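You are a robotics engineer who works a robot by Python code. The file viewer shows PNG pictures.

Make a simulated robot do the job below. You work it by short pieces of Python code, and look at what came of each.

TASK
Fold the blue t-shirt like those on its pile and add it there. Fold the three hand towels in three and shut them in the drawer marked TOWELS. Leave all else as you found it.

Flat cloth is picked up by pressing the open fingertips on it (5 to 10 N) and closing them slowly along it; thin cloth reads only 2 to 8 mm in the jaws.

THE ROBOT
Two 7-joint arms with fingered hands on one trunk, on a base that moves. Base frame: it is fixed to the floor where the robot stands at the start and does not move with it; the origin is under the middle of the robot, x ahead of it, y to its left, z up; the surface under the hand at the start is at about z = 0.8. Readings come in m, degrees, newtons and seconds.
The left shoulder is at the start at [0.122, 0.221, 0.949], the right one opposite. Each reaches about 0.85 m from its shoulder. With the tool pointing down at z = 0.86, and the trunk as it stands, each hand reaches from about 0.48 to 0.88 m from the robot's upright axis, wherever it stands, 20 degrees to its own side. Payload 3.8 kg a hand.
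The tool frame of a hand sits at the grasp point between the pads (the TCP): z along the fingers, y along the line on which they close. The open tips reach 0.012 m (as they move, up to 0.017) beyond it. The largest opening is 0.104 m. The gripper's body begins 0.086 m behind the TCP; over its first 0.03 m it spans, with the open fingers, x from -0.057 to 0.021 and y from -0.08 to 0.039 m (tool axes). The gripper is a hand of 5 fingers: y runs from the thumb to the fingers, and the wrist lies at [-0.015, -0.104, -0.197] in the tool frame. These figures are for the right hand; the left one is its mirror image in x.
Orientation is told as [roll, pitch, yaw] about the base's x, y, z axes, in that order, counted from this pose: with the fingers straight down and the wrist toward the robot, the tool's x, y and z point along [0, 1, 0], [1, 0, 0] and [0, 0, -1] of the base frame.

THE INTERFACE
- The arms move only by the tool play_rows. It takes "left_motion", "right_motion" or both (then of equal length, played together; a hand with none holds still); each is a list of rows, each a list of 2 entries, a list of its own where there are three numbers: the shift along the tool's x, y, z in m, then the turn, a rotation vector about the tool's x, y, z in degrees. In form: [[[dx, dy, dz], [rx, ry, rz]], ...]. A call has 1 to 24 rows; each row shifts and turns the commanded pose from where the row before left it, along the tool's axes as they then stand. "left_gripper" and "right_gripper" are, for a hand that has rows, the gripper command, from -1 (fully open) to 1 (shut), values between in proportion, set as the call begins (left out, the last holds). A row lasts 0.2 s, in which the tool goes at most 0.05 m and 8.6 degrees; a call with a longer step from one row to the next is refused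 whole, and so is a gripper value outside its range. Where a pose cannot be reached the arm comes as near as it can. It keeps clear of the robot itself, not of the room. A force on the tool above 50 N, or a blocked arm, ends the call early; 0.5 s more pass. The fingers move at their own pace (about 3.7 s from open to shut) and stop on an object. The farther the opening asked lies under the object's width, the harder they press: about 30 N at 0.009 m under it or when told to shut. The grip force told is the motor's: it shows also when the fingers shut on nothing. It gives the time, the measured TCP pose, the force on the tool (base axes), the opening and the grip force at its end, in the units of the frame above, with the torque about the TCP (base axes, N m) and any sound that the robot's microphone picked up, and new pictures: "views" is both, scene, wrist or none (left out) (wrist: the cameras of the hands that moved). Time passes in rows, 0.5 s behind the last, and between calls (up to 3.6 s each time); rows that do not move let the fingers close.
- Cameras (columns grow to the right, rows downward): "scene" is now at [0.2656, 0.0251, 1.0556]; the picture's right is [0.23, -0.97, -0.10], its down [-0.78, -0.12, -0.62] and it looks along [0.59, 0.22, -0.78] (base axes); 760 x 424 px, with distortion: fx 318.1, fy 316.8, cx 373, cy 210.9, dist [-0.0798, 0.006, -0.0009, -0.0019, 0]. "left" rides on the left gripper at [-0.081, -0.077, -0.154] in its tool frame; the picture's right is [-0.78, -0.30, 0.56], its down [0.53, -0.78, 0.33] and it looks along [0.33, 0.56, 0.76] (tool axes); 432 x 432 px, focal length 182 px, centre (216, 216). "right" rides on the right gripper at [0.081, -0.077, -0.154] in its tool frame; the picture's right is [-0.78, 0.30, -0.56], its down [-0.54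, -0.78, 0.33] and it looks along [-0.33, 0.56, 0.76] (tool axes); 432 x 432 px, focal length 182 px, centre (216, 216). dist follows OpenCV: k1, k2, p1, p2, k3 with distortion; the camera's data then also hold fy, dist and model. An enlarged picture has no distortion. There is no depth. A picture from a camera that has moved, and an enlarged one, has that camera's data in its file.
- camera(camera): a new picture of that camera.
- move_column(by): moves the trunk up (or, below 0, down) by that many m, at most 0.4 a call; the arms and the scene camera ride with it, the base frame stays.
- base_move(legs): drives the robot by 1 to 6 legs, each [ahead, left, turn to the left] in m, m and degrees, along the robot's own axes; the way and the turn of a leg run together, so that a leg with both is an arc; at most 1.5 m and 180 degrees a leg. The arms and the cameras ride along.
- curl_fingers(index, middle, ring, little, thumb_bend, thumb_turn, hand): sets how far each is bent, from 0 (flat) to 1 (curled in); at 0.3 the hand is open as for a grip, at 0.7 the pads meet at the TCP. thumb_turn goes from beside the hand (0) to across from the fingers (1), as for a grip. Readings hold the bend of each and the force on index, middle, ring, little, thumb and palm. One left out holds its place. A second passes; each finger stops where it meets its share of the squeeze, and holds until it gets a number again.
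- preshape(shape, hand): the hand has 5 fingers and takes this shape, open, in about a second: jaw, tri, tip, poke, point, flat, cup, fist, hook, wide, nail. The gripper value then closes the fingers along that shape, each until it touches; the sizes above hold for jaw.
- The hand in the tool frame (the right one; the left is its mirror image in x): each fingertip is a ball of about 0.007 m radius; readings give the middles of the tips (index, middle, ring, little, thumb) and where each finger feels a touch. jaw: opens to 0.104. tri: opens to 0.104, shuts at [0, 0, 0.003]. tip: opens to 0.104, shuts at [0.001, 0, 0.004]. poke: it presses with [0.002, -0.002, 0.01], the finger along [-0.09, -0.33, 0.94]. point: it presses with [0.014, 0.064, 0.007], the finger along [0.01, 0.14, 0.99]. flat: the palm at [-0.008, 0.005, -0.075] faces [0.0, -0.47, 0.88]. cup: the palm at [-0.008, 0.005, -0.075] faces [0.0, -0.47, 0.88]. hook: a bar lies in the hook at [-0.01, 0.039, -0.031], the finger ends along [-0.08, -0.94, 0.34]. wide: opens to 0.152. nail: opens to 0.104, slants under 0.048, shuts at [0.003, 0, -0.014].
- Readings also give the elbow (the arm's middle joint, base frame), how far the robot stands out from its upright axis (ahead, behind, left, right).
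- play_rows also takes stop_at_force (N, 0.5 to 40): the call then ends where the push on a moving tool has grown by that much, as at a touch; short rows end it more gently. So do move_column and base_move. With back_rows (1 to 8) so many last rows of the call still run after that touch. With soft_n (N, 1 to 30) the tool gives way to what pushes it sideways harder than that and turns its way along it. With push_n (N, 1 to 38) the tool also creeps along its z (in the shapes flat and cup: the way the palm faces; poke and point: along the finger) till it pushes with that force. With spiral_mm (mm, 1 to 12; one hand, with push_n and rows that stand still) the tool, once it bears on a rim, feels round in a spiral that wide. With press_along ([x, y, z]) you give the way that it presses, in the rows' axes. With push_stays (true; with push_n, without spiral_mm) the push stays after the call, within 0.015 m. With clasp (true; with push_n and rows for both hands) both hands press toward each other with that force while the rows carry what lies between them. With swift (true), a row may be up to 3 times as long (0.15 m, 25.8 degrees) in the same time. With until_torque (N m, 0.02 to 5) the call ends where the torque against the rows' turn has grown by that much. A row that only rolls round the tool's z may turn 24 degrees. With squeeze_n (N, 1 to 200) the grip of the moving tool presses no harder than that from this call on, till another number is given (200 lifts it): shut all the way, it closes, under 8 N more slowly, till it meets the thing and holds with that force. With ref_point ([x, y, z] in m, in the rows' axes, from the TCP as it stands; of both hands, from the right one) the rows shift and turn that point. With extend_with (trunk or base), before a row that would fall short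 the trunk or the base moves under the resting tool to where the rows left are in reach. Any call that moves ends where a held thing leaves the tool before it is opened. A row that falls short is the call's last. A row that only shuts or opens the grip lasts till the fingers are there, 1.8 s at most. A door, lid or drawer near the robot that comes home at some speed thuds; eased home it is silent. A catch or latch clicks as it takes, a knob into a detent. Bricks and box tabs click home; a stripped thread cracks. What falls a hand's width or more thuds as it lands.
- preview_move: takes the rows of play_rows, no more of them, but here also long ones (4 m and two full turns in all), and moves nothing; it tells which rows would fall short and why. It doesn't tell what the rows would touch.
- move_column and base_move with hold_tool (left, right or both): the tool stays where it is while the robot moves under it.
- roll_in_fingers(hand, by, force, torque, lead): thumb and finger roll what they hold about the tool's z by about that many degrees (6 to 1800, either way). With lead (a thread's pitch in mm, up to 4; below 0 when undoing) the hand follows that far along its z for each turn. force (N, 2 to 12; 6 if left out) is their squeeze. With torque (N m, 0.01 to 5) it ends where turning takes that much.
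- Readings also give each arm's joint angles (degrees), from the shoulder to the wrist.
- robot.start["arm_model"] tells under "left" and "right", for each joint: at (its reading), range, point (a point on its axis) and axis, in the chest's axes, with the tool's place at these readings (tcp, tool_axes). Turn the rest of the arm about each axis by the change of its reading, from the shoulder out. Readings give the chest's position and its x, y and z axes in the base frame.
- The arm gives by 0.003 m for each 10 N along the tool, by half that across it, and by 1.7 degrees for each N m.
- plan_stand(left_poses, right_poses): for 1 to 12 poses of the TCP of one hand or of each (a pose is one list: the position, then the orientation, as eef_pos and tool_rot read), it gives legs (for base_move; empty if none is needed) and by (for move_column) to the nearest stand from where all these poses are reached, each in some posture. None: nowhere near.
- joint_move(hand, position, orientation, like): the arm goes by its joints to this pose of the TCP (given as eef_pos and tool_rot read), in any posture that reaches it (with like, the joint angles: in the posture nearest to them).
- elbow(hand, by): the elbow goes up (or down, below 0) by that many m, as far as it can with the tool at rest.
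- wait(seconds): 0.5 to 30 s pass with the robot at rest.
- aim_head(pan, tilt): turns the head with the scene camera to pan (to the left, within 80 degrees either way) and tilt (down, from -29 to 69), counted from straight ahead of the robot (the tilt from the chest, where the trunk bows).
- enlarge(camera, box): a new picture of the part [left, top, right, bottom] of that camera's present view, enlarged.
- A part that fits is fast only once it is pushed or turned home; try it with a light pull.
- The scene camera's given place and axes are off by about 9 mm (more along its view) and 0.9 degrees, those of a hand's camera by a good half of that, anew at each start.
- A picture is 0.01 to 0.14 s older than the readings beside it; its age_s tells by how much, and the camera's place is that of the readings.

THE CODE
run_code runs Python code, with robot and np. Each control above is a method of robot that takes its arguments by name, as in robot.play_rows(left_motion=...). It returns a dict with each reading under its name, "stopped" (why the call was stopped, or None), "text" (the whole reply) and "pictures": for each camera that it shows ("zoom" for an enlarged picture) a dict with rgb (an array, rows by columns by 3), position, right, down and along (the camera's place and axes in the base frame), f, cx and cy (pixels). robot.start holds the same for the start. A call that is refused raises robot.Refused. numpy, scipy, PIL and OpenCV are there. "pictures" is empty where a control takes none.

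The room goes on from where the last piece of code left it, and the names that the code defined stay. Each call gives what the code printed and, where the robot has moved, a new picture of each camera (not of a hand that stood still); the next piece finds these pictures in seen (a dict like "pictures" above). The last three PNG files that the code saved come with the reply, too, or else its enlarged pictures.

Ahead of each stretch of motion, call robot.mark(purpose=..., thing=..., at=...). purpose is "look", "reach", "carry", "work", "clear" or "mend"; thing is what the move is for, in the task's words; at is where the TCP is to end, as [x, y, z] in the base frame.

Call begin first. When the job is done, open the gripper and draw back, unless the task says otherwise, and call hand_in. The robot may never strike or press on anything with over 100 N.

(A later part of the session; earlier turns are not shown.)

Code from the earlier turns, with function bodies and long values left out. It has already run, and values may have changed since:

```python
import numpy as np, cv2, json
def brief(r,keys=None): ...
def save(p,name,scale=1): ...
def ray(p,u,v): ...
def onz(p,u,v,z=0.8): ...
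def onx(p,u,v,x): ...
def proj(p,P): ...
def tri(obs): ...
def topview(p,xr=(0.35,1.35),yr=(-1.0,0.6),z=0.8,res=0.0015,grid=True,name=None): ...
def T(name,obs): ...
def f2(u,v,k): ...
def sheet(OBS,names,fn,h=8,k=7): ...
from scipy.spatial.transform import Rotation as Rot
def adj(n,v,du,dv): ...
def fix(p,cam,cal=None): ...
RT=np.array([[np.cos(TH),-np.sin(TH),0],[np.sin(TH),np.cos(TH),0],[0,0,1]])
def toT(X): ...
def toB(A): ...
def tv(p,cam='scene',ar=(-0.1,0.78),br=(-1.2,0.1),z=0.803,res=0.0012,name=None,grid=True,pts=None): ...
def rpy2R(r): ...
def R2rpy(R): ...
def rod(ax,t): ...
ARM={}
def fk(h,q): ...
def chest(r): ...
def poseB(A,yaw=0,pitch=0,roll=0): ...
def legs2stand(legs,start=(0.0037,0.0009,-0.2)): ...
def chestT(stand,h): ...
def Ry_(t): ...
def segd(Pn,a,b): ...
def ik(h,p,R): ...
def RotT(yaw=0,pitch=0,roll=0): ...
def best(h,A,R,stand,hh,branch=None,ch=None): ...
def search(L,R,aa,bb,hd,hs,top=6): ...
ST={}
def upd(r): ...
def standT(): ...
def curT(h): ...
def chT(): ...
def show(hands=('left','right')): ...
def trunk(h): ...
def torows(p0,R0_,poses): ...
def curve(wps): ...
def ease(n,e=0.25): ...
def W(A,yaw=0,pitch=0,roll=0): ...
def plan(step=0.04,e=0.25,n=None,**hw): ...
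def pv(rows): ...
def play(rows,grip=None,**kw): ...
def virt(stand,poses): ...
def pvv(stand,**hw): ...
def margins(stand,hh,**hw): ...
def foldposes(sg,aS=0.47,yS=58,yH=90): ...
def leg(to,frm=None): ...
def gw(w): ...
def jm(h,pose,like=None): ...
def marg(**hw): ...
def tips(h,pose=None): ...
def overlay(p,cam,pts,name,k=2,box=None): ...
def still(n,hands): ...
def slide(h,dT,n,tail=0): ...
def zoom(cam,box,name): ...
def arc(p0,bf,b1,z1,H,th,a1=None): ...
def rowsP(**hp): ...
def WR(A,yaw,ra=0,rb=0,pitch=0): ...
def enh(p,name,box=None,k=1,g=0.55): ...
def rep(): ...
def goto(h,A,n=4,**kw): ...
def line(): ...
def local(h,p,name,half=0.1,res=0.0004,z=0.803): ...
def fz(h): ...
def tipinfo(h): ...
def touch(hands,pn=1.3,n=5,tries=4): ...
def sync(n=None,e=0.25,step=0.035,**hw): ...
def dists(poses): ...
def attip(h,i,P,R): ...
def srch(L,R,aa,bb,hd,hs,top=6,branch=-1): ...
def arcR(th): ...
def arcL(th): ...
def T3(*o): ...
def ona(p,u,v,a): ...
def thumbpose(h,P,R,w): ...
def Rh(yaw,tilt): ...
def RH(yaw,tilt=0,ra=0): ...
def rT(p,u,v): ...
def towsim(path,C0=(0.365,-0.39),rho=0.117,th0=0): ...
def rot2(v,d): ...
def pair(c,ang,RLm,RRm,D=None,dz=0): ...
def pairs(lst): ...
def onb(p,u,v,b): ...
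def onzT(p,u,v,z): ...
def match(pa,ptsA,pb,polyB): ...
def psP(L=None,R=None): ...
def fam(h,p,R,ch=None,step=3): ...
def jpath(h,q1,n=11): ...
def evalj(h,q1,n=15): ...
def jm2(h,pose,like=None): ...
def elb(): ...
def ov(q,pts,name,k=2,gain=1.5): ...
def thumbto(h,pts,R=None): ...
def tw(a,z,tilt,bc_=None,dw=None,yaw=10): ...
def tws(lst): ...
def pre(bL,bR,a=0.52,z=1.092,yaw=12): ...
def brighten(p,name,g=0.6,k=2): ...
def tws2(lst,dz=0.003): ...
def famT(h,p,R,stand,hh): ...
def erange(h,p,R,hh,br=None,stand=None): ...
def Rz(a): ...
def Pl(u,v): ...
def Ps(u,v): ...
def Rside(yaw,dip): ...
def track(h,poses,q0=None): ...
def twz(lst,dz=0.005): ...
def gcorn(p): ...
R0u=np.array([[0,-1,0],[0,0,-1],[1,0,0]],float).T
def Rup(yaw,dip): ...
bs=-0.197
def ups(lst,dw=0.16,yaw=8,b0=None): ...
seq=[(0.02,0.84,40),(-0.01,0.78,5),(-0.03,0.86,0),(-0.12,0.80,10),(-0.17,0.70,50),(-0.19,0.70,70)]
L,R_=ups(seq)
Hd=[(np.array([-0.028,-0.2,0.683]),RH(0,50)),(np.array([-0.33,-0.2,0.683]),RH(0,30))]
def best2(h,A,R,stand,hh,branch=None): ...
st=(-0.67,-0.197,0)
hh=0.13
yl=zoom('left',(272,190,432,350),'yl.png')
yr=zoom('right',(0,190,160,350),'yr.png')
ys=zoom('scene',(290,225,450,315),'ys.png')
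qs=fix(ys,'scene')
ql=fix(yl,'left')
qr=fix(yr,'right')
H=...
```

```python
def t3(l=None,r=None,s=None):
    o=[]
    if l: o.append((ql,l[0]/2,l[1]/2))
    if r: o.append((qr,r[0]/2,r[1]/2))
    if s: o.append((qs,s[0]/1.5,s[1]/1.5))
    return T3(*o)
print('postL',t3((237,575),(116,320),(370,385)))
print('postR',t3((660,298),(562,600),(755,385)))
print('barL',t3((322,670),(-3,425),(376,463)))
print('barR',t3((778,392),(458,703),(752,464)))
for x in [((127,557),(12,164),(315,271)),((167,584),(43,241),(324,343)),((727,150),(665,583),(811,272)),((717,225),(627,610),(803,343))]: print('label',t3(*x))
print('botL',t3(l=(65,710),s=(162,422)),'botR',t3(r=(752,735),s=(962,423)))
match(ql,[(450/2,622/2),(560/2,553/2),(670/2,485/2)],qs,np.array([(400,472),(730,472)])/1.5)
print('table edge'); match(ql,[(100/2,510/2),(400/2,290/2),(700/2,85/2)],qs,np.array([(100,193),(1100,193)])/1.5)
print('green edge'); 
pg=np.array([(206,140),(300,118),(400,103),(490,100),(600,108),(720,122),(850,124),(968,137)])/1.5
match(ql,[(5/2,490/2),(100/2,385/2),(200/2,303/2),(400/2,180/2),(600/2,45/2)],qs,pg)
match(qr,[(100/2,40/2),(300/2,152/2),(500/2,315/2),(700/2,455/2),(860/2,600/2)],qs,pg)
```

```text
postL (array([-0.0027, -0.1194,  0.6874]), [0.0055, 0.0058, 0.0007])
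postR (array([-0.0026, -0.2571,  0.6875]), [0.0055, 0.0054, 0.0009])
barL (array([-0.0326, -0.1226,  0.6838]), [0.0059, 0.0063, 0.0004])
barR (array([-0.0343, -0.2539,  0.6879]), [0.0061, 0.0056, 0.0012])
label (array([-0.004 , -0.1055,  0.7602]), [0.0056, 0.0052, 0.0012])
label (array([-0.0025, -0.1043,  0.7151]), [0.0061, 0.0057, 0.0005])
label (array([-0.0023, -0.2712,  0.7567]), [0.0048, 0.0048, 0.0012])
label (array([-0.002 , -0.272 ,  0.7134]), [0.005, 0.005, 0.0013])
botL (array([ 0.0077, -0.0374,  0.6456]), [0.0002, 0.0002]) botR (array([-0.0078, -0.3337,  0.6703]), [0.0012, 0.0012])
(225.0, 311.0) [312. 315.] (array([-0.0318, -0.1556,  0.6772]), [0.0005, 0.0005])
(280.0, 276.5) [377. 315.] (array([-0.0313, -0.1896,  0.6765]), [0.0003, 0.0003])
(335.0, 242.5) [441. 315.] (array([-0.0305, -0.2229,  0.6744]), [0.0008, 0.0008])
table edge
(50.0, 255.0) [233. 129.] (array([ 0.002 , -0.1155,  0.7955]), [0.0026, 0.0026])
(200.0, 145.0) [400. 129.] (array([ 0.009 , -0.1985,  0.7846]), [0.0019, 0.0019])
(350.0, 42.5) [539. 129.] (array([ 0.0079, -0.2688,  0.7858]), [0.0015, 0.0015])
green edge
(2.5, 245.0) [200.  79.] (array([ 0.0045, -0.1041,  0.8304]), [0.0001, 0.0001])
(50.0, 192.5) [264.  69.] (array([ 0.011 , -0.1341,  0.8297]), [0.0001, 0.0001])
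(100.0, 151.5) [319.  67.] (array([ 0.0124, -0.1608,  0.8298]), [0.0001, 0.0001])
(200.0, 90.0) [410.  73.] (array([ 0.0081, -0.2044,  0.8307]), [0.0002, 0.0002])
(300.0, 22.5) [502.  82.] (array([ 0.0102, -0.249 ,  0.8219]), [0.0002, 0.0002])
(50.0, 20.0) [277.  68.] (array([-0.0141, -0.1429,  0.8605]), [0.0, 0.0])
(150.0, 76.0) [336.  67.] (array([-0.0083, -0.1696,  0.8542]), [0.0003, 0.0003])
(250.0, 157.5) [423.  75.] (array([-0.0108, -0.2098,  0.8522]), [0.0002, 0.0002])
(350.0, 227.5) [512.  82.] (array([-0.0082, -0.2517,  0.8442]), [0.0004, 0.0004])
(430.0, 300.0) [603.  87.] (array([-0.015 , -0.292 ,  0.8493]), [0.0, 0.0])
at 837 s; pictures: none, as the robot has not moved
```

```python
wl=[(np.array([0.034,-0.092,0.94]),RH(-10,11)),(np.array([0.0,0.0,1.02]),RH(-10,20))]
wr=[(np.array([0.034,-0.297,0.94]),RH(10,11)),(np.array([0.01,-0.26,0.98]),RH(4,28))]
rows,poses=sync(step=0.03,left=wl,right=wr)
for h in poses: print(h,track(h,poses[h]))
robot.mark(purpose='clear',thing='green hand towel',at=list(toB(wr[-1][0])))
r=play(rows,grip={'right':gw(0.036)}); show()
robot.mark(purpose='reach',thing='TOWELS drawer handle',at=list(toB(np.array([-0.032,-0.2,0.684]))))
r=upd(robot.base_move(legs=[leg((-0.70,-0.195,0))]))
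r=upd(robot.move_column(by=-0.12)); show()
```

```text
left {'margin': 12, 'q': [122, 59, -135, 118, 27, -38, 88], 'elbow_low': 1.262, 'dmax': 0.457}
right {'margin': 24, 'q': [102, 35, -123, 112, 12, -64, 111], 'elbow_low': 1.251, 'dmax': 0.455}
stopped: None | t 838.3 | stand [-0.548 -0.196  0.   ] trunk [-0.313, 0.144]
left: p [0.0004 0.0002 1.0198] rpy [  0.2 -20.  -10.1] F [0.8 0.4 0.3] w 0.0957 grip 0.2 ff [0.0, 0.0, 0.1, 0.1, 0.1, 0.0] elbow [-0.37  0.28  1.27] q [111, 63, -122, 118, 29, -42, 80]
right: p [ 0.0099 -0.2603  0.9805] rpy [ -0.3 -27.8   4. ] F [-0.6  0.2  0.4] w 0.0354 grip 0.1 ff [0.0, 0.1, 0.0, 0.0, 0.0, 0.0] elbow [-0.27 -0.57  1.25] q [98, 36, -118, 112, 11, -65, 106]
stopped: None | t 842.1 | stand [-0.702 -0.194  0.4  ] trunk [-0.193, 0.264]
left: p [-0.1553  0.0019  0.9021] rpy [  0.4 -20.1  -9.8] F [0.  0.2 0.4] w 0.0957 grip 0.1 ff [0.0, 0.0, 0.1, 0.0, 0.0, 0.1] elbow [-0.53  0.29  1.05] q [65, 69, -63, 127, 30, -55, 59]
right: p [-0.1447 -0.2584  0.8623] rpy [ -0.5 -27.6   4.3] F [-0.7  0.   0. ] w 0.0353 grip 0.1 ff [0.1, 0.0, 0.0, 0.0, 0.0, 0.0] elbow [-0.47 -0.57  0.93] q [50, 38, -60, 120, -4, -72, 65]
at 842 s; pictures: scene, right, left
```

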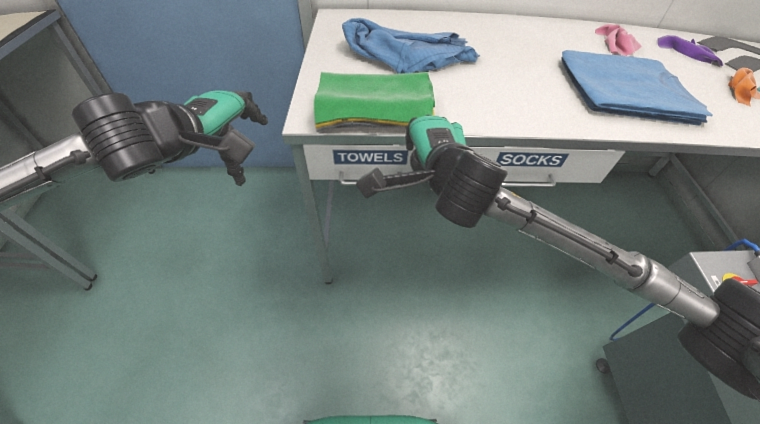

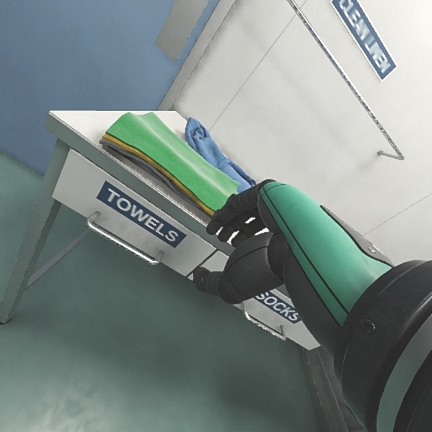

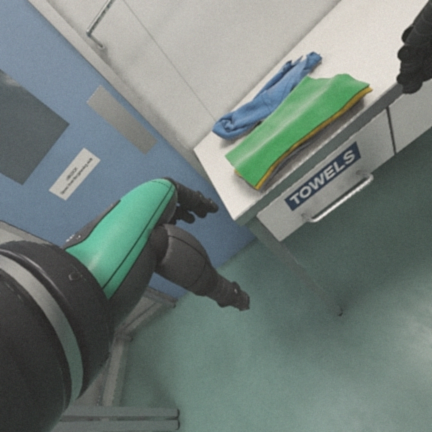

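```python
yl=zoom('left',(240,120,400,280),'yl.png'); brighten(yl,'yl.png',0.8,2)
yr=zoom('right',(50,130,210,290),'yr.png'); brighten(yr,'yr.png',0.8,2)
ys=zoom('scene',(280,115,440,205),'ys.png'); brighten(ys,'ys.png',0.8,1.5)
qs=fix(ys,'scene'); ql=fix(yl,'left'); qr=fix(yr,'right')
```

```text
at 842 s; pictures: yl.png, yr.png, ys.png
```

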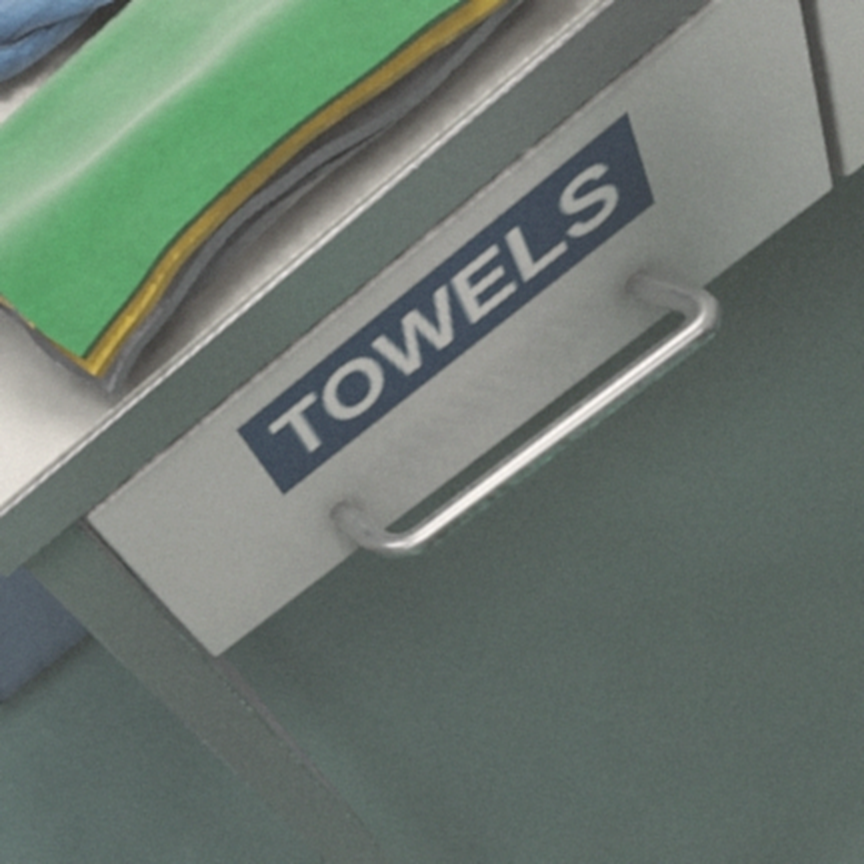

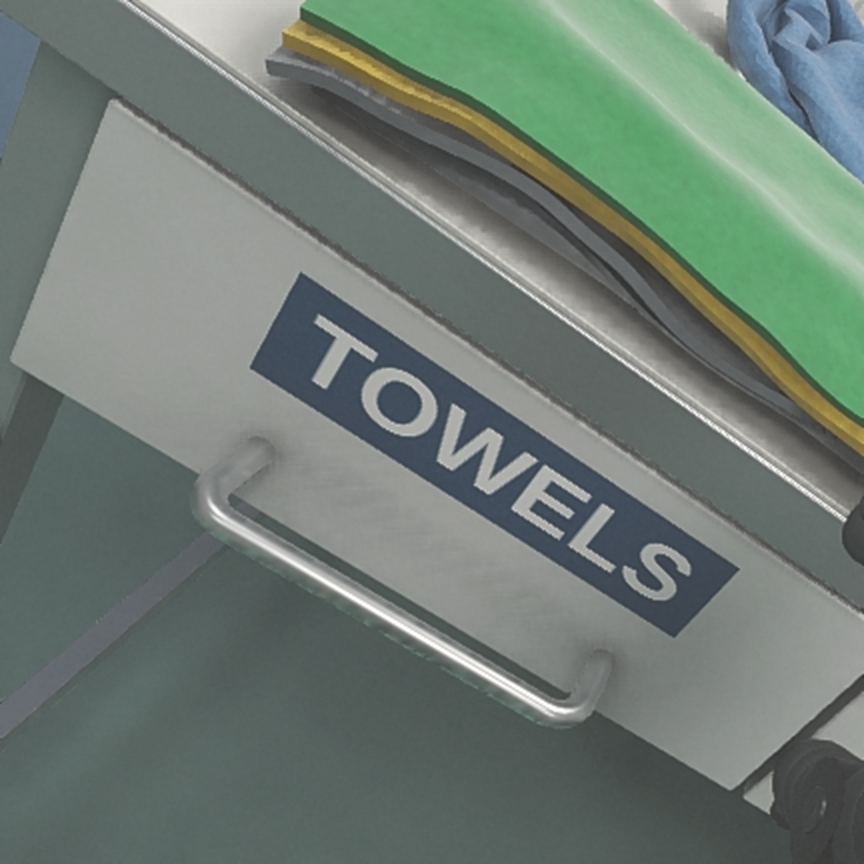

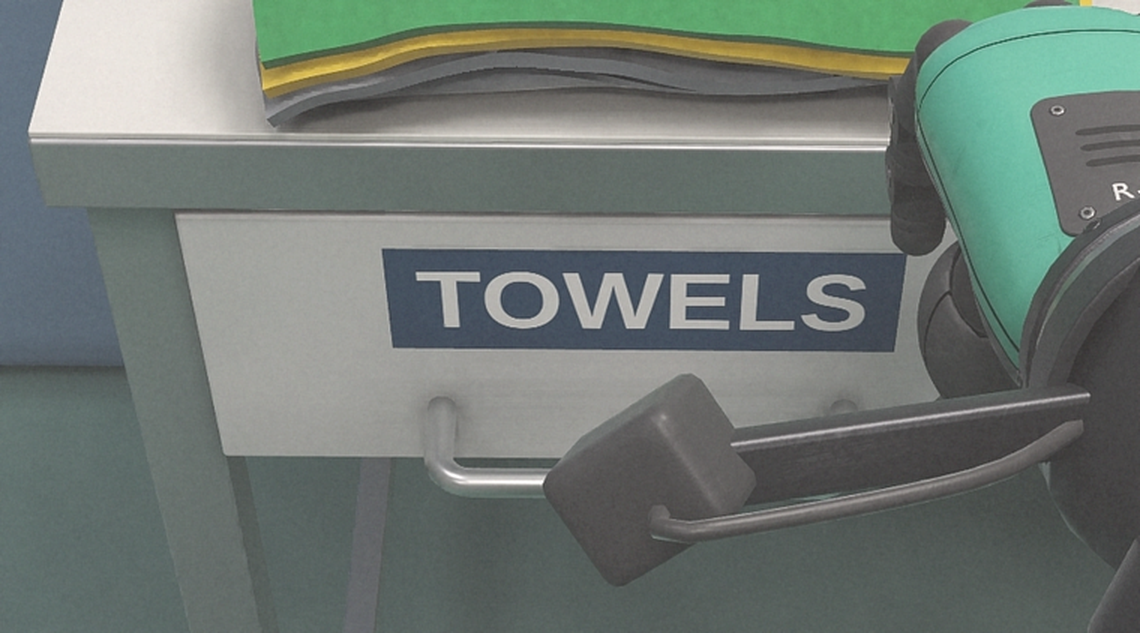

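```python
print('postL',t3((343,514),(260,450),(441,408)))
print('postR',t3((638,286),(600,660),(843,410)))
print('barL',t3((388,542),(211,507),(443,472)))
print('barR',t3((704,306),(570,710)))
for x in [((238,428),(301,272),(381,249)),((284,494),(250,367),(392,347)),((627,113),(740,569),(906,254)),((654,203),(676,637),(895,351))]: print('label',t3(*x))
print('botL',t3((218,657),(10,358),(223,455)),'botR',t3((832,188),(733,792)),'topL',t3((88,515),(112,100),(176,214)))
print('grey corner',t3((110,388),(268,66),(272,121)),'green',t3((83,357),(303,14),(262,64)))
```

```text
postL (array([ 0.0022, -0.1146,  0.6798]), [0.0014, 0.0024, 0.0029])
postR (array([ 0.014 , -0.2586,  0.6674]), [0.0015, 0.0025, 0.0012])
barL (array([-0.0231, -0.1172,  0.675 ]), [0.0041, 0.004, 0.0022])
barR (array([-0.025 , -0.2528,  0.6786]), [0.003, 0.003])
label (array([-0.0008, -0.1004,  0.7552]), [0.0015, 0.0021, 0.0028])
label (array([ 0.0005, -0.1001,  0.7109]), [0.0019, 0.0024, 0.003])
label (array([ 0.0138, -0.2744,  0.7426]), [0.0012, 0.0005, 0.0009])
label (array([ 0.0158, -0.2753,  0.6964]), [0.0016, 0.0012, 0.0008])
botL (array([-0.0053, -0.0373,  0.664 ]), [0.0019, 0.0016, 0.0029]) botR (array([ 0.0214, -0.3462,  0.6341]), [0.0024, 0.0024]) topL (array([-0.0037, -0.0375,  0.771 ]), [0.0019, 0.0018, 0.0029])
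grey corner (array([-0.0105, -0.073 ,  0.8135]), [0.0024, 0.0022, 0.0036]) green (array([-0.0053, -0.0724,  0.8292]), [0.0013, 0.0014, 0.0026])
at 842 s; pictures: none, as the robot has not moved
```

```python
k=1.5
print('edge',onzT(qs,28/k,134/k,0.8),onzT(qs,880/k,143/k,0.8))
a0=onzT(qs,400/k,138/k,0.8)[0]
print('post',ona(qs,441/k,408/k,a0+0.003),'bot',ona(qs,223/k,455/k,a0+0.003),'top',ona(qs,176/k,214/k,a0+0.003))
zp=ona(qs,441/k,408/k,a0+0.003)[2]; print('bar',onzT(qs,500/k,482/k,zp))
Rg=RH(0,50); bar=np.array([-0.031,-0.180,0.683])
pre_=bar-Rg[:,2]*0.04
wr=[(np.array([-0.125,-0.215,0.79]),RH(2,42)),(pre_,Rg)]
rows,poses=sync(step=0.03,right=wr); print(track('right',poses['right']))
r=play(rows); show(('right',))
yr=zoom('right',(120,170,280,330),'yr.png'); qr=fix(yr,'right'); ov(qr,list(tips('right'))+[(-0.031,b_,0.683) for b_ in(-0.125,-0.15,-0.18,-0.21,-0.25)],'yr.png',2,1.2)
```

```text
edge [-0.002  0.     0.8  ] [-0.002 -0.26   0.8  ]
post [ 0.001  -0.1176  0.6806] bot [ 0.001  -0.0383  0.656 ] top [ 0.001  -0.0391  0.7667]
bar [-0.034 -0.14   0.681]
{'margin': 26, 'q': [48, 36, -61, 118, -10, -71, 68], 'elbow_low': 0.882, 'dmax': 0.554}
stopped: None | t 844.0 | stand [-0.702 -0.194  0.4  ] trunk [-0.193, 0.264]
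right: p [-0.0615 -0.1794  0.7076] rpy [  0.  -50.3   0.1] F [-0.9 -0.1  0.9] w 0.0352 grip 0.1 ff [0.1, 0.0, 0.1, 0.0, 0.0, 0.1] elbow [-0.47 -0.44  0.88] q [45, 10, -72, 65, -61, -56, 110]
at 844 s; pictures: scene, right, yr.png
```

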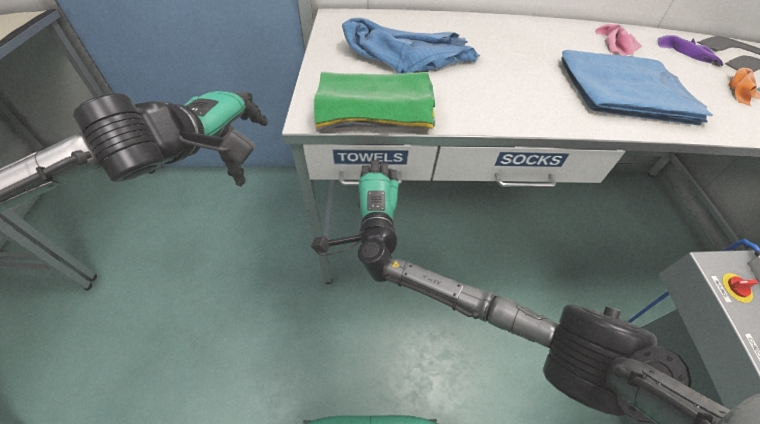

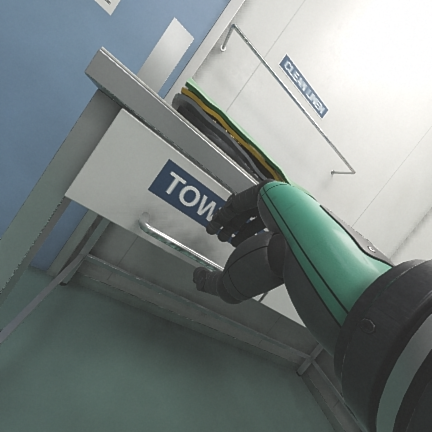

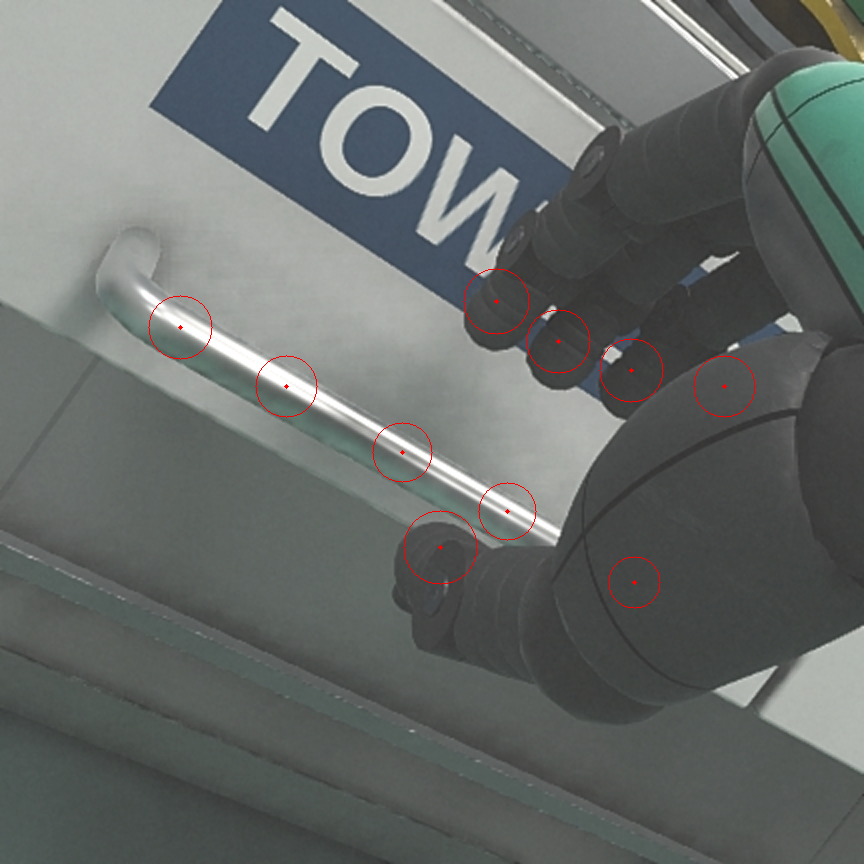

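```python
p,R=curT('right'); tgt=np.array([-0.029,-0.180,0.682])
robot.mark(purpose='reach',thing='TOWELS drawer handle',at=list(toB(tgt)))
r=play({'right':slide('right',tgt-p,8)},grip={'right':gw(0.028)},stop_at_force=6); show(('right',))
if not r['stopped']:
    r=play(still(6,['right']),grip={'right':1},squeeze_n=25); show(('right',)); print(ST['right_bend'],ST.get('right_touch'))
yr=zoom('right',(120,170,280,330),'yr.png'); brighten(yr,'yr.png',0.7,2)
```

```text
stopped: None | t 846.1 | stand [-0.702 -0.194  0.4  ] trunk [-0.193, 0.264]
right: p [-0.0281 -0.1805  0.6816] rpy [ -0.1 -50.2   0.3] F [-0.6  0.1  0.7] w 0.0269 grip 0.1 ff [0.0, 0.0, 0.0, 0.0, 0.0, 0.1] elbow [-0.45 -0.4   0.89] q [49, 2, -74, 47, -66, -51, 120]
stopped: None | t 848.6 | stand [-0.702 -0.194  0.4  ] trunk [-0.193, 0.264]
right: p [-0.0273 -0.1809  0.6793] rpy [ -1.  -50.1   1.2] F [ 0.6  1.2 -0.2] w 0.0 grip 24.9 ff [0.0, 0.1, 2.9, 6.9, 26.1, 0.0] elbow [-0.45 -0.4   0.89] q [49, 2, -74, 46, -66, -51, 121]
[0.71, 0.72, 0.71, 0.7, 0.7, 1.0] [None, None, [-0.0279, 0.0031, -0.0064], [-0.0437, 0.0056, -0.0108], [0.0002, -0.0033, -0.0052]]
at 849 s; pictures: scene, right, yr.png
```

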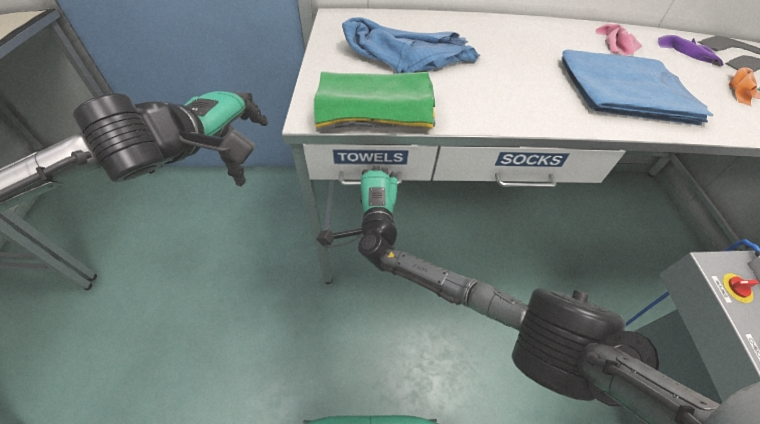

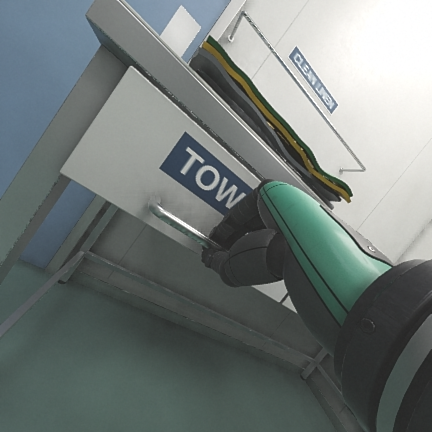

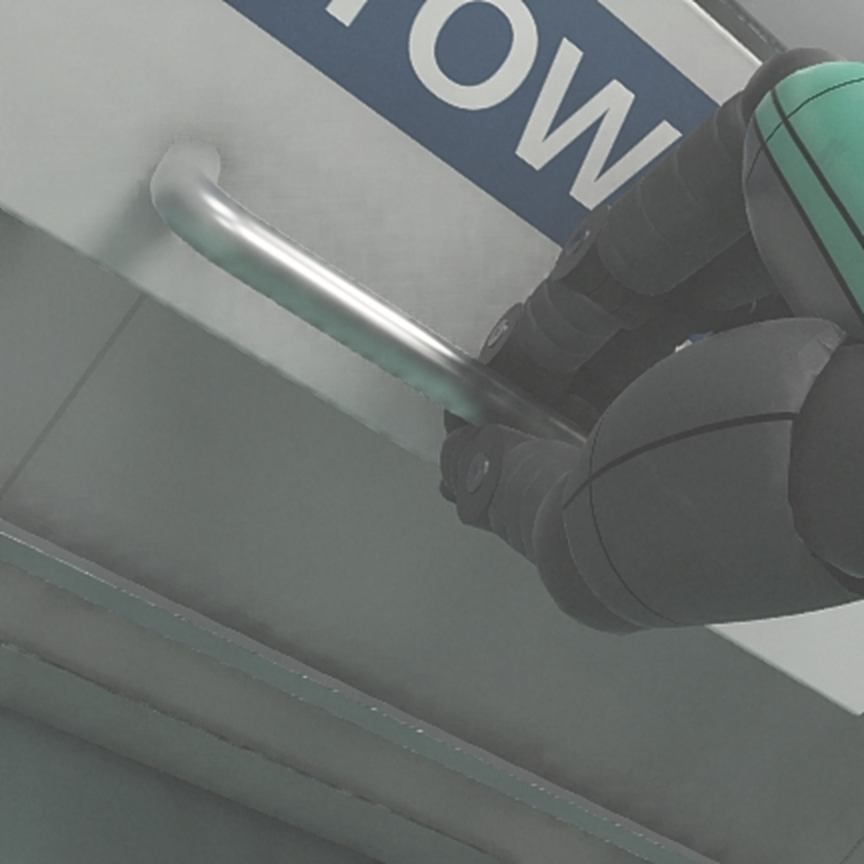

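```python
p0h,R0h=curT('right')
robot.mark(purpose='work',thing='TOWELS drawer',at=list(toB(p0h+[-0.27,0,0])))
print(track('right',[(p0h+[-x,0,0],RH(0,50-15*x/0.3)) for x in np.linspace(0,0.3,16)]))
r=play({'right':slide('right',[-0.03,0,0],6)},stop_at_force=25); show(('right',))
print(r['text'][-600:])
```

```text
{'margin': 25, 'q': [50, 2, -75, 46, -65, -52, 121], 'elbow_low': 0.858, 'dmax': 0.594}
stopped: None | t 850.3 | stand [-0.702 -0.194  0.4  ] trunk [-0.193, 0.264]
right: p [-0.0552 -0.1812  0.6793] rpy [ -0.9 -50.2   1.1] F [3.3 1.1 0.5] w 0.0 grip 24.9 ff [0.1, 0.0, 3.5, 6.4, 24.0, 0.0] elbow [-0.47 -0.42  0.87] q [45, 6, -73, 56, -65, -54, 116]
right_touch: [-, -, [-0.0282, 0.0033, -0.0057], [-0.0441, 0.0052, -0.0116], [-0.0001, -0.0028, -0.0043]]
right_joint angles: [45.4, 6.5, -73.4, 56.3, -65.3, -54.3, 116.0]
right_elbow: [0.0059, -0.2931, 0.8749]
right joints allow a turn about the tool's z of: [60.0, -210.0]
trunk travel left (down, up): [-0.193, 0.264]
robot x, y, heading: [-0.2641, -0.1142, 10.6]
stands out: [0.67, 0.36, 0.56, 0.34]
chest position: [-0.2437, -0.1088, 1.1183]
chest axes: [[0.9673, 0.1756, -0.183], [-0.1787, 0.9839, -0.0003], [0.18, 0.033, 0.9831]]
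head pan, tilt: [0.0, 41.9]
stops so far: 3, the hardest at 70 N
at 850 s; pictures: scene, right
```

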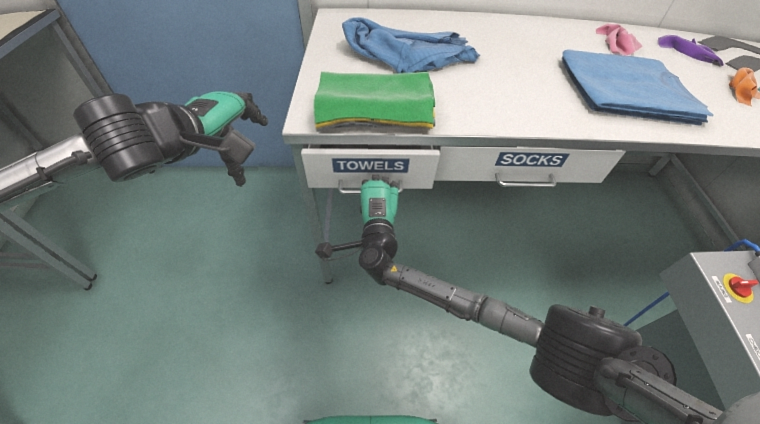

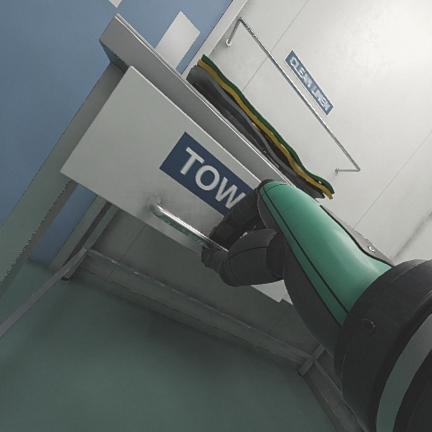

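```python
r=play({'right':slide('right',[-0.13,0,0],10)}); show(('right',))
if not r['stopped'] and abs((RT.T@np.array(ST['right_contact_force']))[0])<10:
    print(pv({'right':slide('right',[-0.13,0,0],13)})['text'][:200])
    r=play({'right':slide('right',[-0.13,0,0],24)},stop_at_force=7); show(('right',))
ys=zoom('scene',(240,110,500,290),'ys.png'); brighten(ys,'ys.png',0.8,1.5)
```

```text
stopped: None | t 852.8 | stand [-0.702 -0.194  0.4  ] trunk [-0.193, 0.264]
right: p [-0.1856 -0.1819  0.6801] rpy [ -0.4 -50.2   0.4] F [ 2.5 -2.6  0.6] w 0.0 grip 25.2 ff [0.0, 0.0, 3.3, 6.2, 23.0, 0.1] elbow [-0.53 -0.48  0.85] q [33, 18, -78, 84, -67, -69, 107]
right hand would fall short: row 11, 12, 13 (row 11: the arm would meet the robot's body; short by 0.005 m and 0.0 degrees; the last pose is in reach with the trunk moved by -0.1 m; with extend_with t
stopped: None | t 857.7 | stand [-0.702 -0.194  0.4  ] trunk [-0.193, 0.264]
right: p [-0.2912 -0.1825  0.6804] rpy [ -0.6 -50.3   0.5] F [ 2.9 -4.3  0.6] w 0.0 grip 25.7 ff [0.0, 0.0, 3.8, 4.7, 21.4, 0.0] elbow [-0.57 -0.5   0.84] q [24, 23, -84, 96, -74, -79, 104]
at 858 s; pictures: scene, right, ys.png
```

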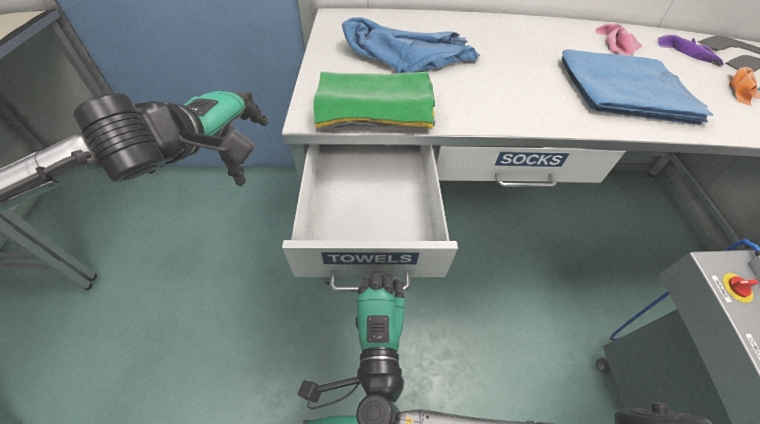

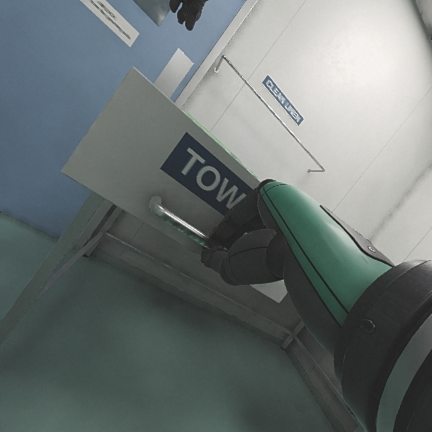

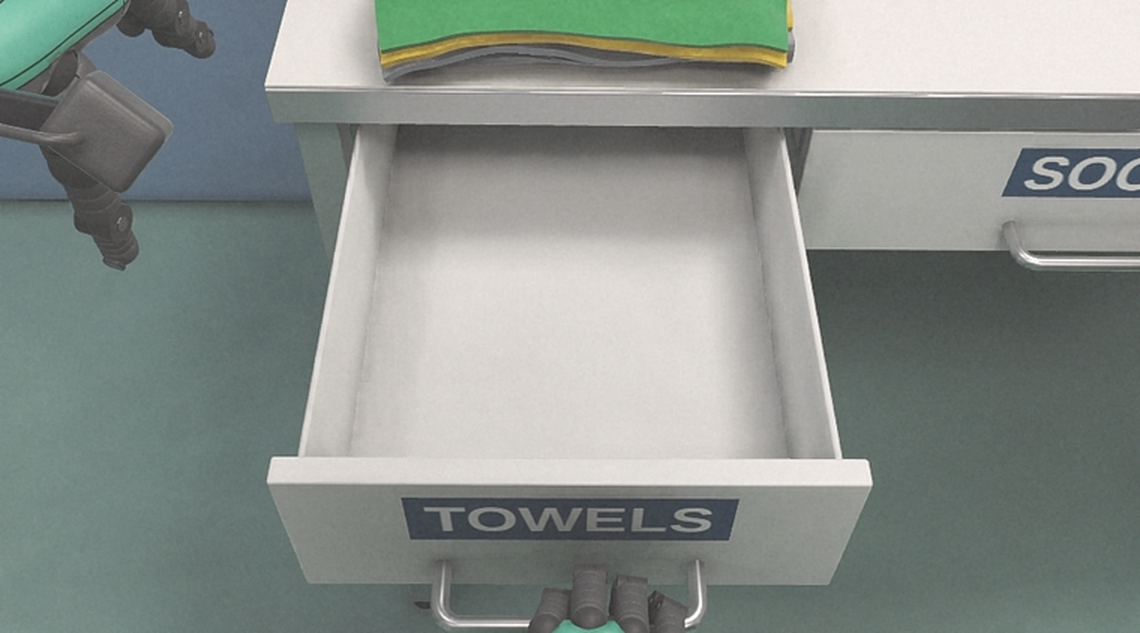

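```python
qs=fix(ys,'scene'); k=1.5
print('front top',[onzT(qs,u/k,v/k,0.767).tolist() for u,v in[(271,457),(867,460),(267,483),(873,486)]])
for zt in (0.74,0.75,0.76):
    l1,l2,r1,r2=[onzT(qs,u/k,v/k,zt) for u,v in[(363,125),(308,455),(777,128),(834,458)]]
    print(zt,l1,l2,r1,r2,'floor',onb(qs,388/k,180/k,l1[1]),onb(qs,350/k,450/k,l2[1]),onb(qs,752/k,180/k,r1[1]),onb(qs,790/k,450/k,r2[1]))
pl=robot.camera(camera='left')['pictures']['left']; brighten(pl,'pl.png',0.8,2)
```

```text
front top [[-0.248, -0.039, 0.767], [-0.248, -0.337, 0.767], [-0.263, -0.039, 0.767], [-0.263, -0.337, 0.767]]
0.74 [ 0.033 -0.048  0.74 ] [-0.23  -0.049  0.74 ] [ 0.034 -0.328  0.74 ] [-0.23  -0.328  0.74 ] floor [ 0.0793 -0.048   0.646 ] [-0.1655 -0.049   0.6444] [ 0.0772 -0.328   0.6511] [-0.1663 -0.328   0.648 ]
0.75 [ 0.021 -0.05   0.75 ] [-0.236 -0.052  0.75 ] [ 0.022 -0.325  0.75 ] [-0.237 -0.325  0.75 ] floor [ 0.0702 -0.05    0.6546] [-0.1738 -0.052   0.6574] [ 0.0644 -0.325   0.6631] [-0.174  -0.325   0.6601]
0.76 [ 0.01  -0.053  0.76 ] [-0.242 -0.055  0.76 ] [ 0.01  -0.322  0.76 ] [-0.243 -0.322  0.76 ] floor [ 0.0566 -0.053   0.6675] [-0.1821 -0.055   0.6704] [ 0.0515 -0.322   0.6752] [-0.1818 -0.322   0.6722]
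at 858 s; pictures: pl.png
```

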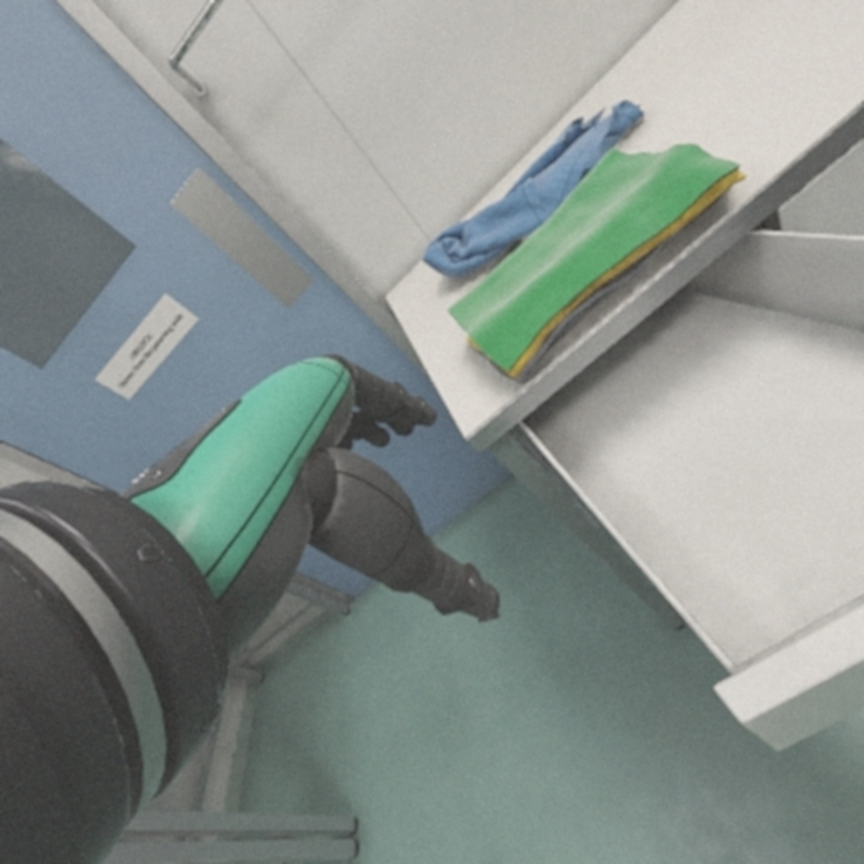

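```python
p,R=curT('right')
for tl,dx in((36,0.03),(32,0.04)):
    w=[(p+[-dx,0,0.0005],RH(0,tl))]; rows,poses=sync(n=10,right=w); 
    w2=w+[(w[0][0]+[-0.022,0,0.045],RH(0,tl-8)),(np.array([-0.27,-0.27,0.88]),RH(5,10))]
    rows2,poses2=sync(step=0.03,right=w2)
    print(tl,pv(rows)['text'][:150],'|',pv(rows2)['text'][:150],track('right',poses2['right']))
```

```text
36 every row is in reach
right fingertips at the last pose, as now bent (base frame): [[0.108, -0.028, 0.681], [0.108, -0.042, 0.682], [0.112, -0.058, 0. | every row is in reach
right fingertips at the last pose, as now bent (base frame): [[0.174, -0.107, 0.878], [0.175, -0.12, 0.879], [0.181, -0.136, 0.8 {'margin': 2, 'q': [31, 32, -53, 142, -6, -97, 55], 'elbow_low': 0.841, 'dmax': 0.45}
32 every row is in reach
right fingertips at the last pose, as now bent (base frame): [[0.098, -0.03, 0.681], [0.098, -0.043, 0.682], [0.102, -0.06, 0.68 | every row is in reach
right fingertips at the last pose, as now bent (base frame): [[0.174, -0.107, 0.877], [0.175, -0.12, 0.879], [0.181, -0.136, 0.8 {'margin': 2, 'q': [31, 32, -52, 142, -4, -98, 55], 'elbow_low': 0.84, 'dmax': 0.451}
at 858 s; pictures: scene
```

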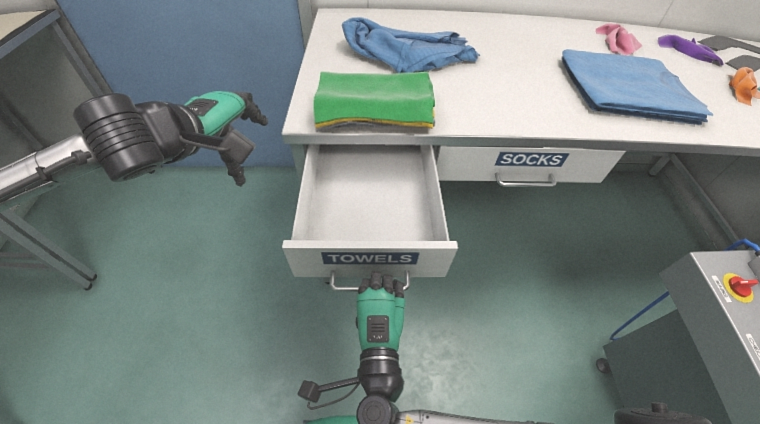

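```python
p,R=curT('right')
rows,poses=sync(n=10,right=[(p+[-0.03,0.0015,0.0005],RH(0,37))])
r=play(rows,stop_at_force=9); show(('right',))
for w in ([( -0.335,-0.185,0.72,33),(-0.335,-0.22,0.79,33),(-0.24,-0.32,0.86,40),(-0.16,-0.40,0.88,45)],):
    W_=[(np.array(x[:3]),RH(0,x[3])) for x in w]; rows2,poses2=sync(step=0.03,right=W_); print(pv(rows2)['text'][:150],track('right',poses2['right']))
```

```text
stopped: None | t 860.0 | stand [-0.702 -0.194  0.4  ] trunk [-0.193, 0.264]
right: p [-0.3203 -0.1822  0.6791] rpy [ -0.4 -37.3   0.3] F [ 3.7 -8.9  0.4] w 0.0 grip 25.0 ff [0.1, 0.0, 2.7, 8.2, 24.4, 0.0] elbow [-0.59 -0.51  0.84] q [21, 25, -81, 107, -61, -78, 93]
every row is in reach
right fingertips at the last pose, as now bent (base frame): [[0.306, -0.215, 0.878], [0.305, -0.229, 0.878], [0.309, -0.246, 0. {'margin': 3, 'q': [23, 48, -61, 141, -39, -78, 76], 'elbow_low': 0.839, 'dmax': 0.405}
at 860 s; pictures: scene, right
```

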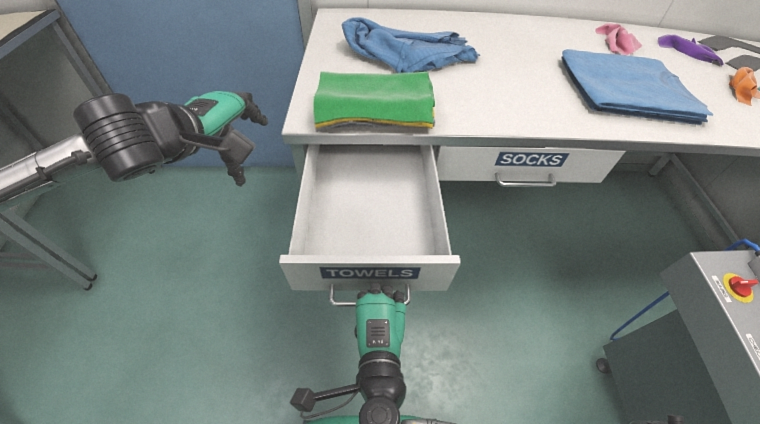

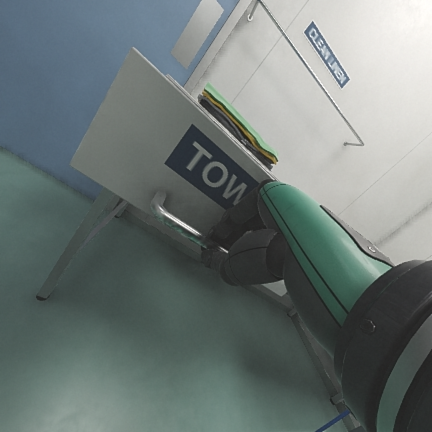

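```python
def Rup(yaw,dip,ra=0): return Rot.from_euler('x',ra,degrees=True).as_matrix()@Rz(yaw)@Rot.from_euler('y',dip,degrees=True).as_matrix()@R0u
bs=-0.200; DU=0.18; YU=5; LU=3
def RU(h,dip): s=1 if h=='left' else -1; return Rup(-s*YU,dip,-s*LU)
def upT(h,a,z,dip,w=0.104,b0=None):
    "pose with the thumb tip at (a,z)"
    s=1 if h=='left' else -1; return thumbpose(h,(a,(bs if b0 is None else b0)+s*DU/2,z),RU(h,dip),w)
def upP(h,a,z,dip,b0=None):
    s=1 if h=='left' else -1; return (np.array([a,(bs if b0 is None else b0)+s*DU/2,z]),RU(h,dip))
S={h:[upT(h,0.045,0.925,52),upT(h,0.08,0.85,55),upT(h,0.012,0.85,22),upP(h,-0.005,0.81,22),upP(h,-0.03,0.86,5),upP(h,-0.11,0.82,5),upP(h,-0.11,0.74,20),upP(h,-0.16,0.695,50),upP(h,-0.2,0.69,75)] for h in('left','right')}
for a in (-0.58,-0.61,-0.64,-0.67):
  for hh in (0.13,0.17,0.21):
    print(a,hh,[best2('right',p,R,(a,-0.195,0),hh,-1)[0::3] for p,R in S['right']])
p,R=S['right'][1]; print(p, p+R@np.array([-0.015,-0.104,-0.197]),best2('right',p,R,(-0.61,-0.195,0),0.13,-1),best2('right',p,R,(-0.61,-0.195,0),0.13,1))
```

```text
-0.58 0.13 [(38, 0.49), (33, 0.54), (50, 0.41), (50, 0.41), (32, 0.35), (17, 0.3), (32, 0.35), (45, 0.39), (39, 0.44)]
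-0.58 0.17 [(39, 0.51), (29, 0.56), (53, 0.44), (53, 0.44), (42, 0.38), (29, 0.34), (45, 0.39), (48, 0.43), (40, 0.48)]
-0.58 0.21 [(36, 0.53), (24, 0.58), (56, 0.47), (57, 0.47), (54, 0.41), (41, 0.38), (55, 0.43), (50, 0.46), (41, 0.51)]
-0.61 0.13 [(35, 0.52), (27, 0.57), (51, 0.44), (52, 0.44), (41, 0.38), (24, 0.33), (40, 0.37), (45, 0.41), (38, 0.47)]
-0.61 0.17 [(34, 0.54), (21, 0.59), (54, 0.47), (55, 0.47), (51, 0.41), (36, 0.36), (52, 0.41), (48, 0.45), (39, 0.5)]
-0.61 0.21 [(31, 0.56), (13, 0.61), (55, 0.5), (55, 0.49), (57, 0.44), (48, 0.4), (57, 0.45), (51, 0.48), (36, 0.53)]
-0.64 0.13 [(31, 0.55), (18, 0.6), (53, 0.46), (53, 0.47), (50, 0.4), (32, 0.35), (48, 0.4), (46, 0.44), (37, 0.49)]
-0.64 0.17 [(28, 0.57), (8, 0.62), (55, 0.49), (55, 0.49), (55, 0.43), (44, 0.38), (54, 0.43), (48, 0.47), (37, 0.52)]
-0.64 0.21 [(24, 0.58), (-100, np.float64(0.6414911983498255)), (51, 0.52), (51, 0.52), (59, 0.46), (55, 0.42), (58, 0.47), (48, 0.51), (31, 0.56)]
-0.67 0.13 [(24, 0.58), (-100, np.float64(0.6293348625904174)), (53, 0.49), (53, 0.49), (54, 0.43), (40, 0.37), (52, 0.42), (46, 0.47), (37, 0.52)]
-0.67 0.17 [(20, 0.6), (-100, np.float64(0.6495141736612119)), (51, 0.52), (51, 0.52), (59, 0.46), (52, 0.41), (57, 0.46), (48, 0.5), (32, 0.55)]
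-0.67 0.21 [(13, 0.61), (-100, np.float64(0.6700442066483805)), (47, 0.55), (46, 0.55), (56, 0.49), (58, 0.44), (55, 0.49), (43, 0.53), (25, 0.58)]
[ 0.03   -0.2927  0.8177] [ 0.001  -0.2918  1.0391] (27, [94, 18, -91, 58, 90, -84, -145], [-0.27, -0.48, 1.08], 0.57) (38, [103, 17, -108, 58, -76, 77, 34], [-0.26, -0.47, 1.11], 0.57)
at 860 s; pictures: none, as the robot has not moved
```

```python
p,R=curT('right')
robot.mark(purpose='clear',thing='TOWELS drawer handle',at=list(toB(np.array([-0.25,-0.23,0.86]))))
r=play({'right':slide('right',[-0.003,-0.001,0.001],5)},grip={'right':gw(0.03)}); show(('right',))
W_=[(np.array([-0.339,-0.184,0.705]),RH(0,35)),(np.array([-0.342,-0.185,0.76]),RH(0,32)),(np.array([-0.325,-0.19,0.815]),RH(0,33)),(np.array([-0.25,-0.22,0.855]),RH(0,35))]
rows,poses=sync(step=0.025,right=W_); print(pv(rows)['text'][:150],track('right',poses['right']))
yr=zoom('right',(120,170,280,330),'yr.png'); brighten(yr,'yr.png',0.7,2)
```

```text
stopped: None | t 863.6 | stand [-0.702 -0.194  0.4  ] trunk [-0.192, 0.264]
right: p [-0.3273 -0.1787  0.6829] rpy [  0.6 -36.9  -0.7] F [-0.5 -0.1  0.5] w 0.0298 grip 0.1 ff [0.0, 0.1, 0.0, 0.0, 0.0, 0.0] elbow [-0.59 -0.51  0.84] q [20, 25, -81, 108, -61, -79, 93]
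every row is in reach
right fingertips at the last pose, as now bent (base frame): [[0.204, -0.049, 0.864], [0.207, -0.066, 0.864], [0.209, -0.082, 0. {'margin': 10, 'q': [31, 30, -70, 134, -39, -89, 69], 'elbow_low': 0.84, 'dmax': 0.402}
at 864 s; pictures: scene, right, yr.png
```

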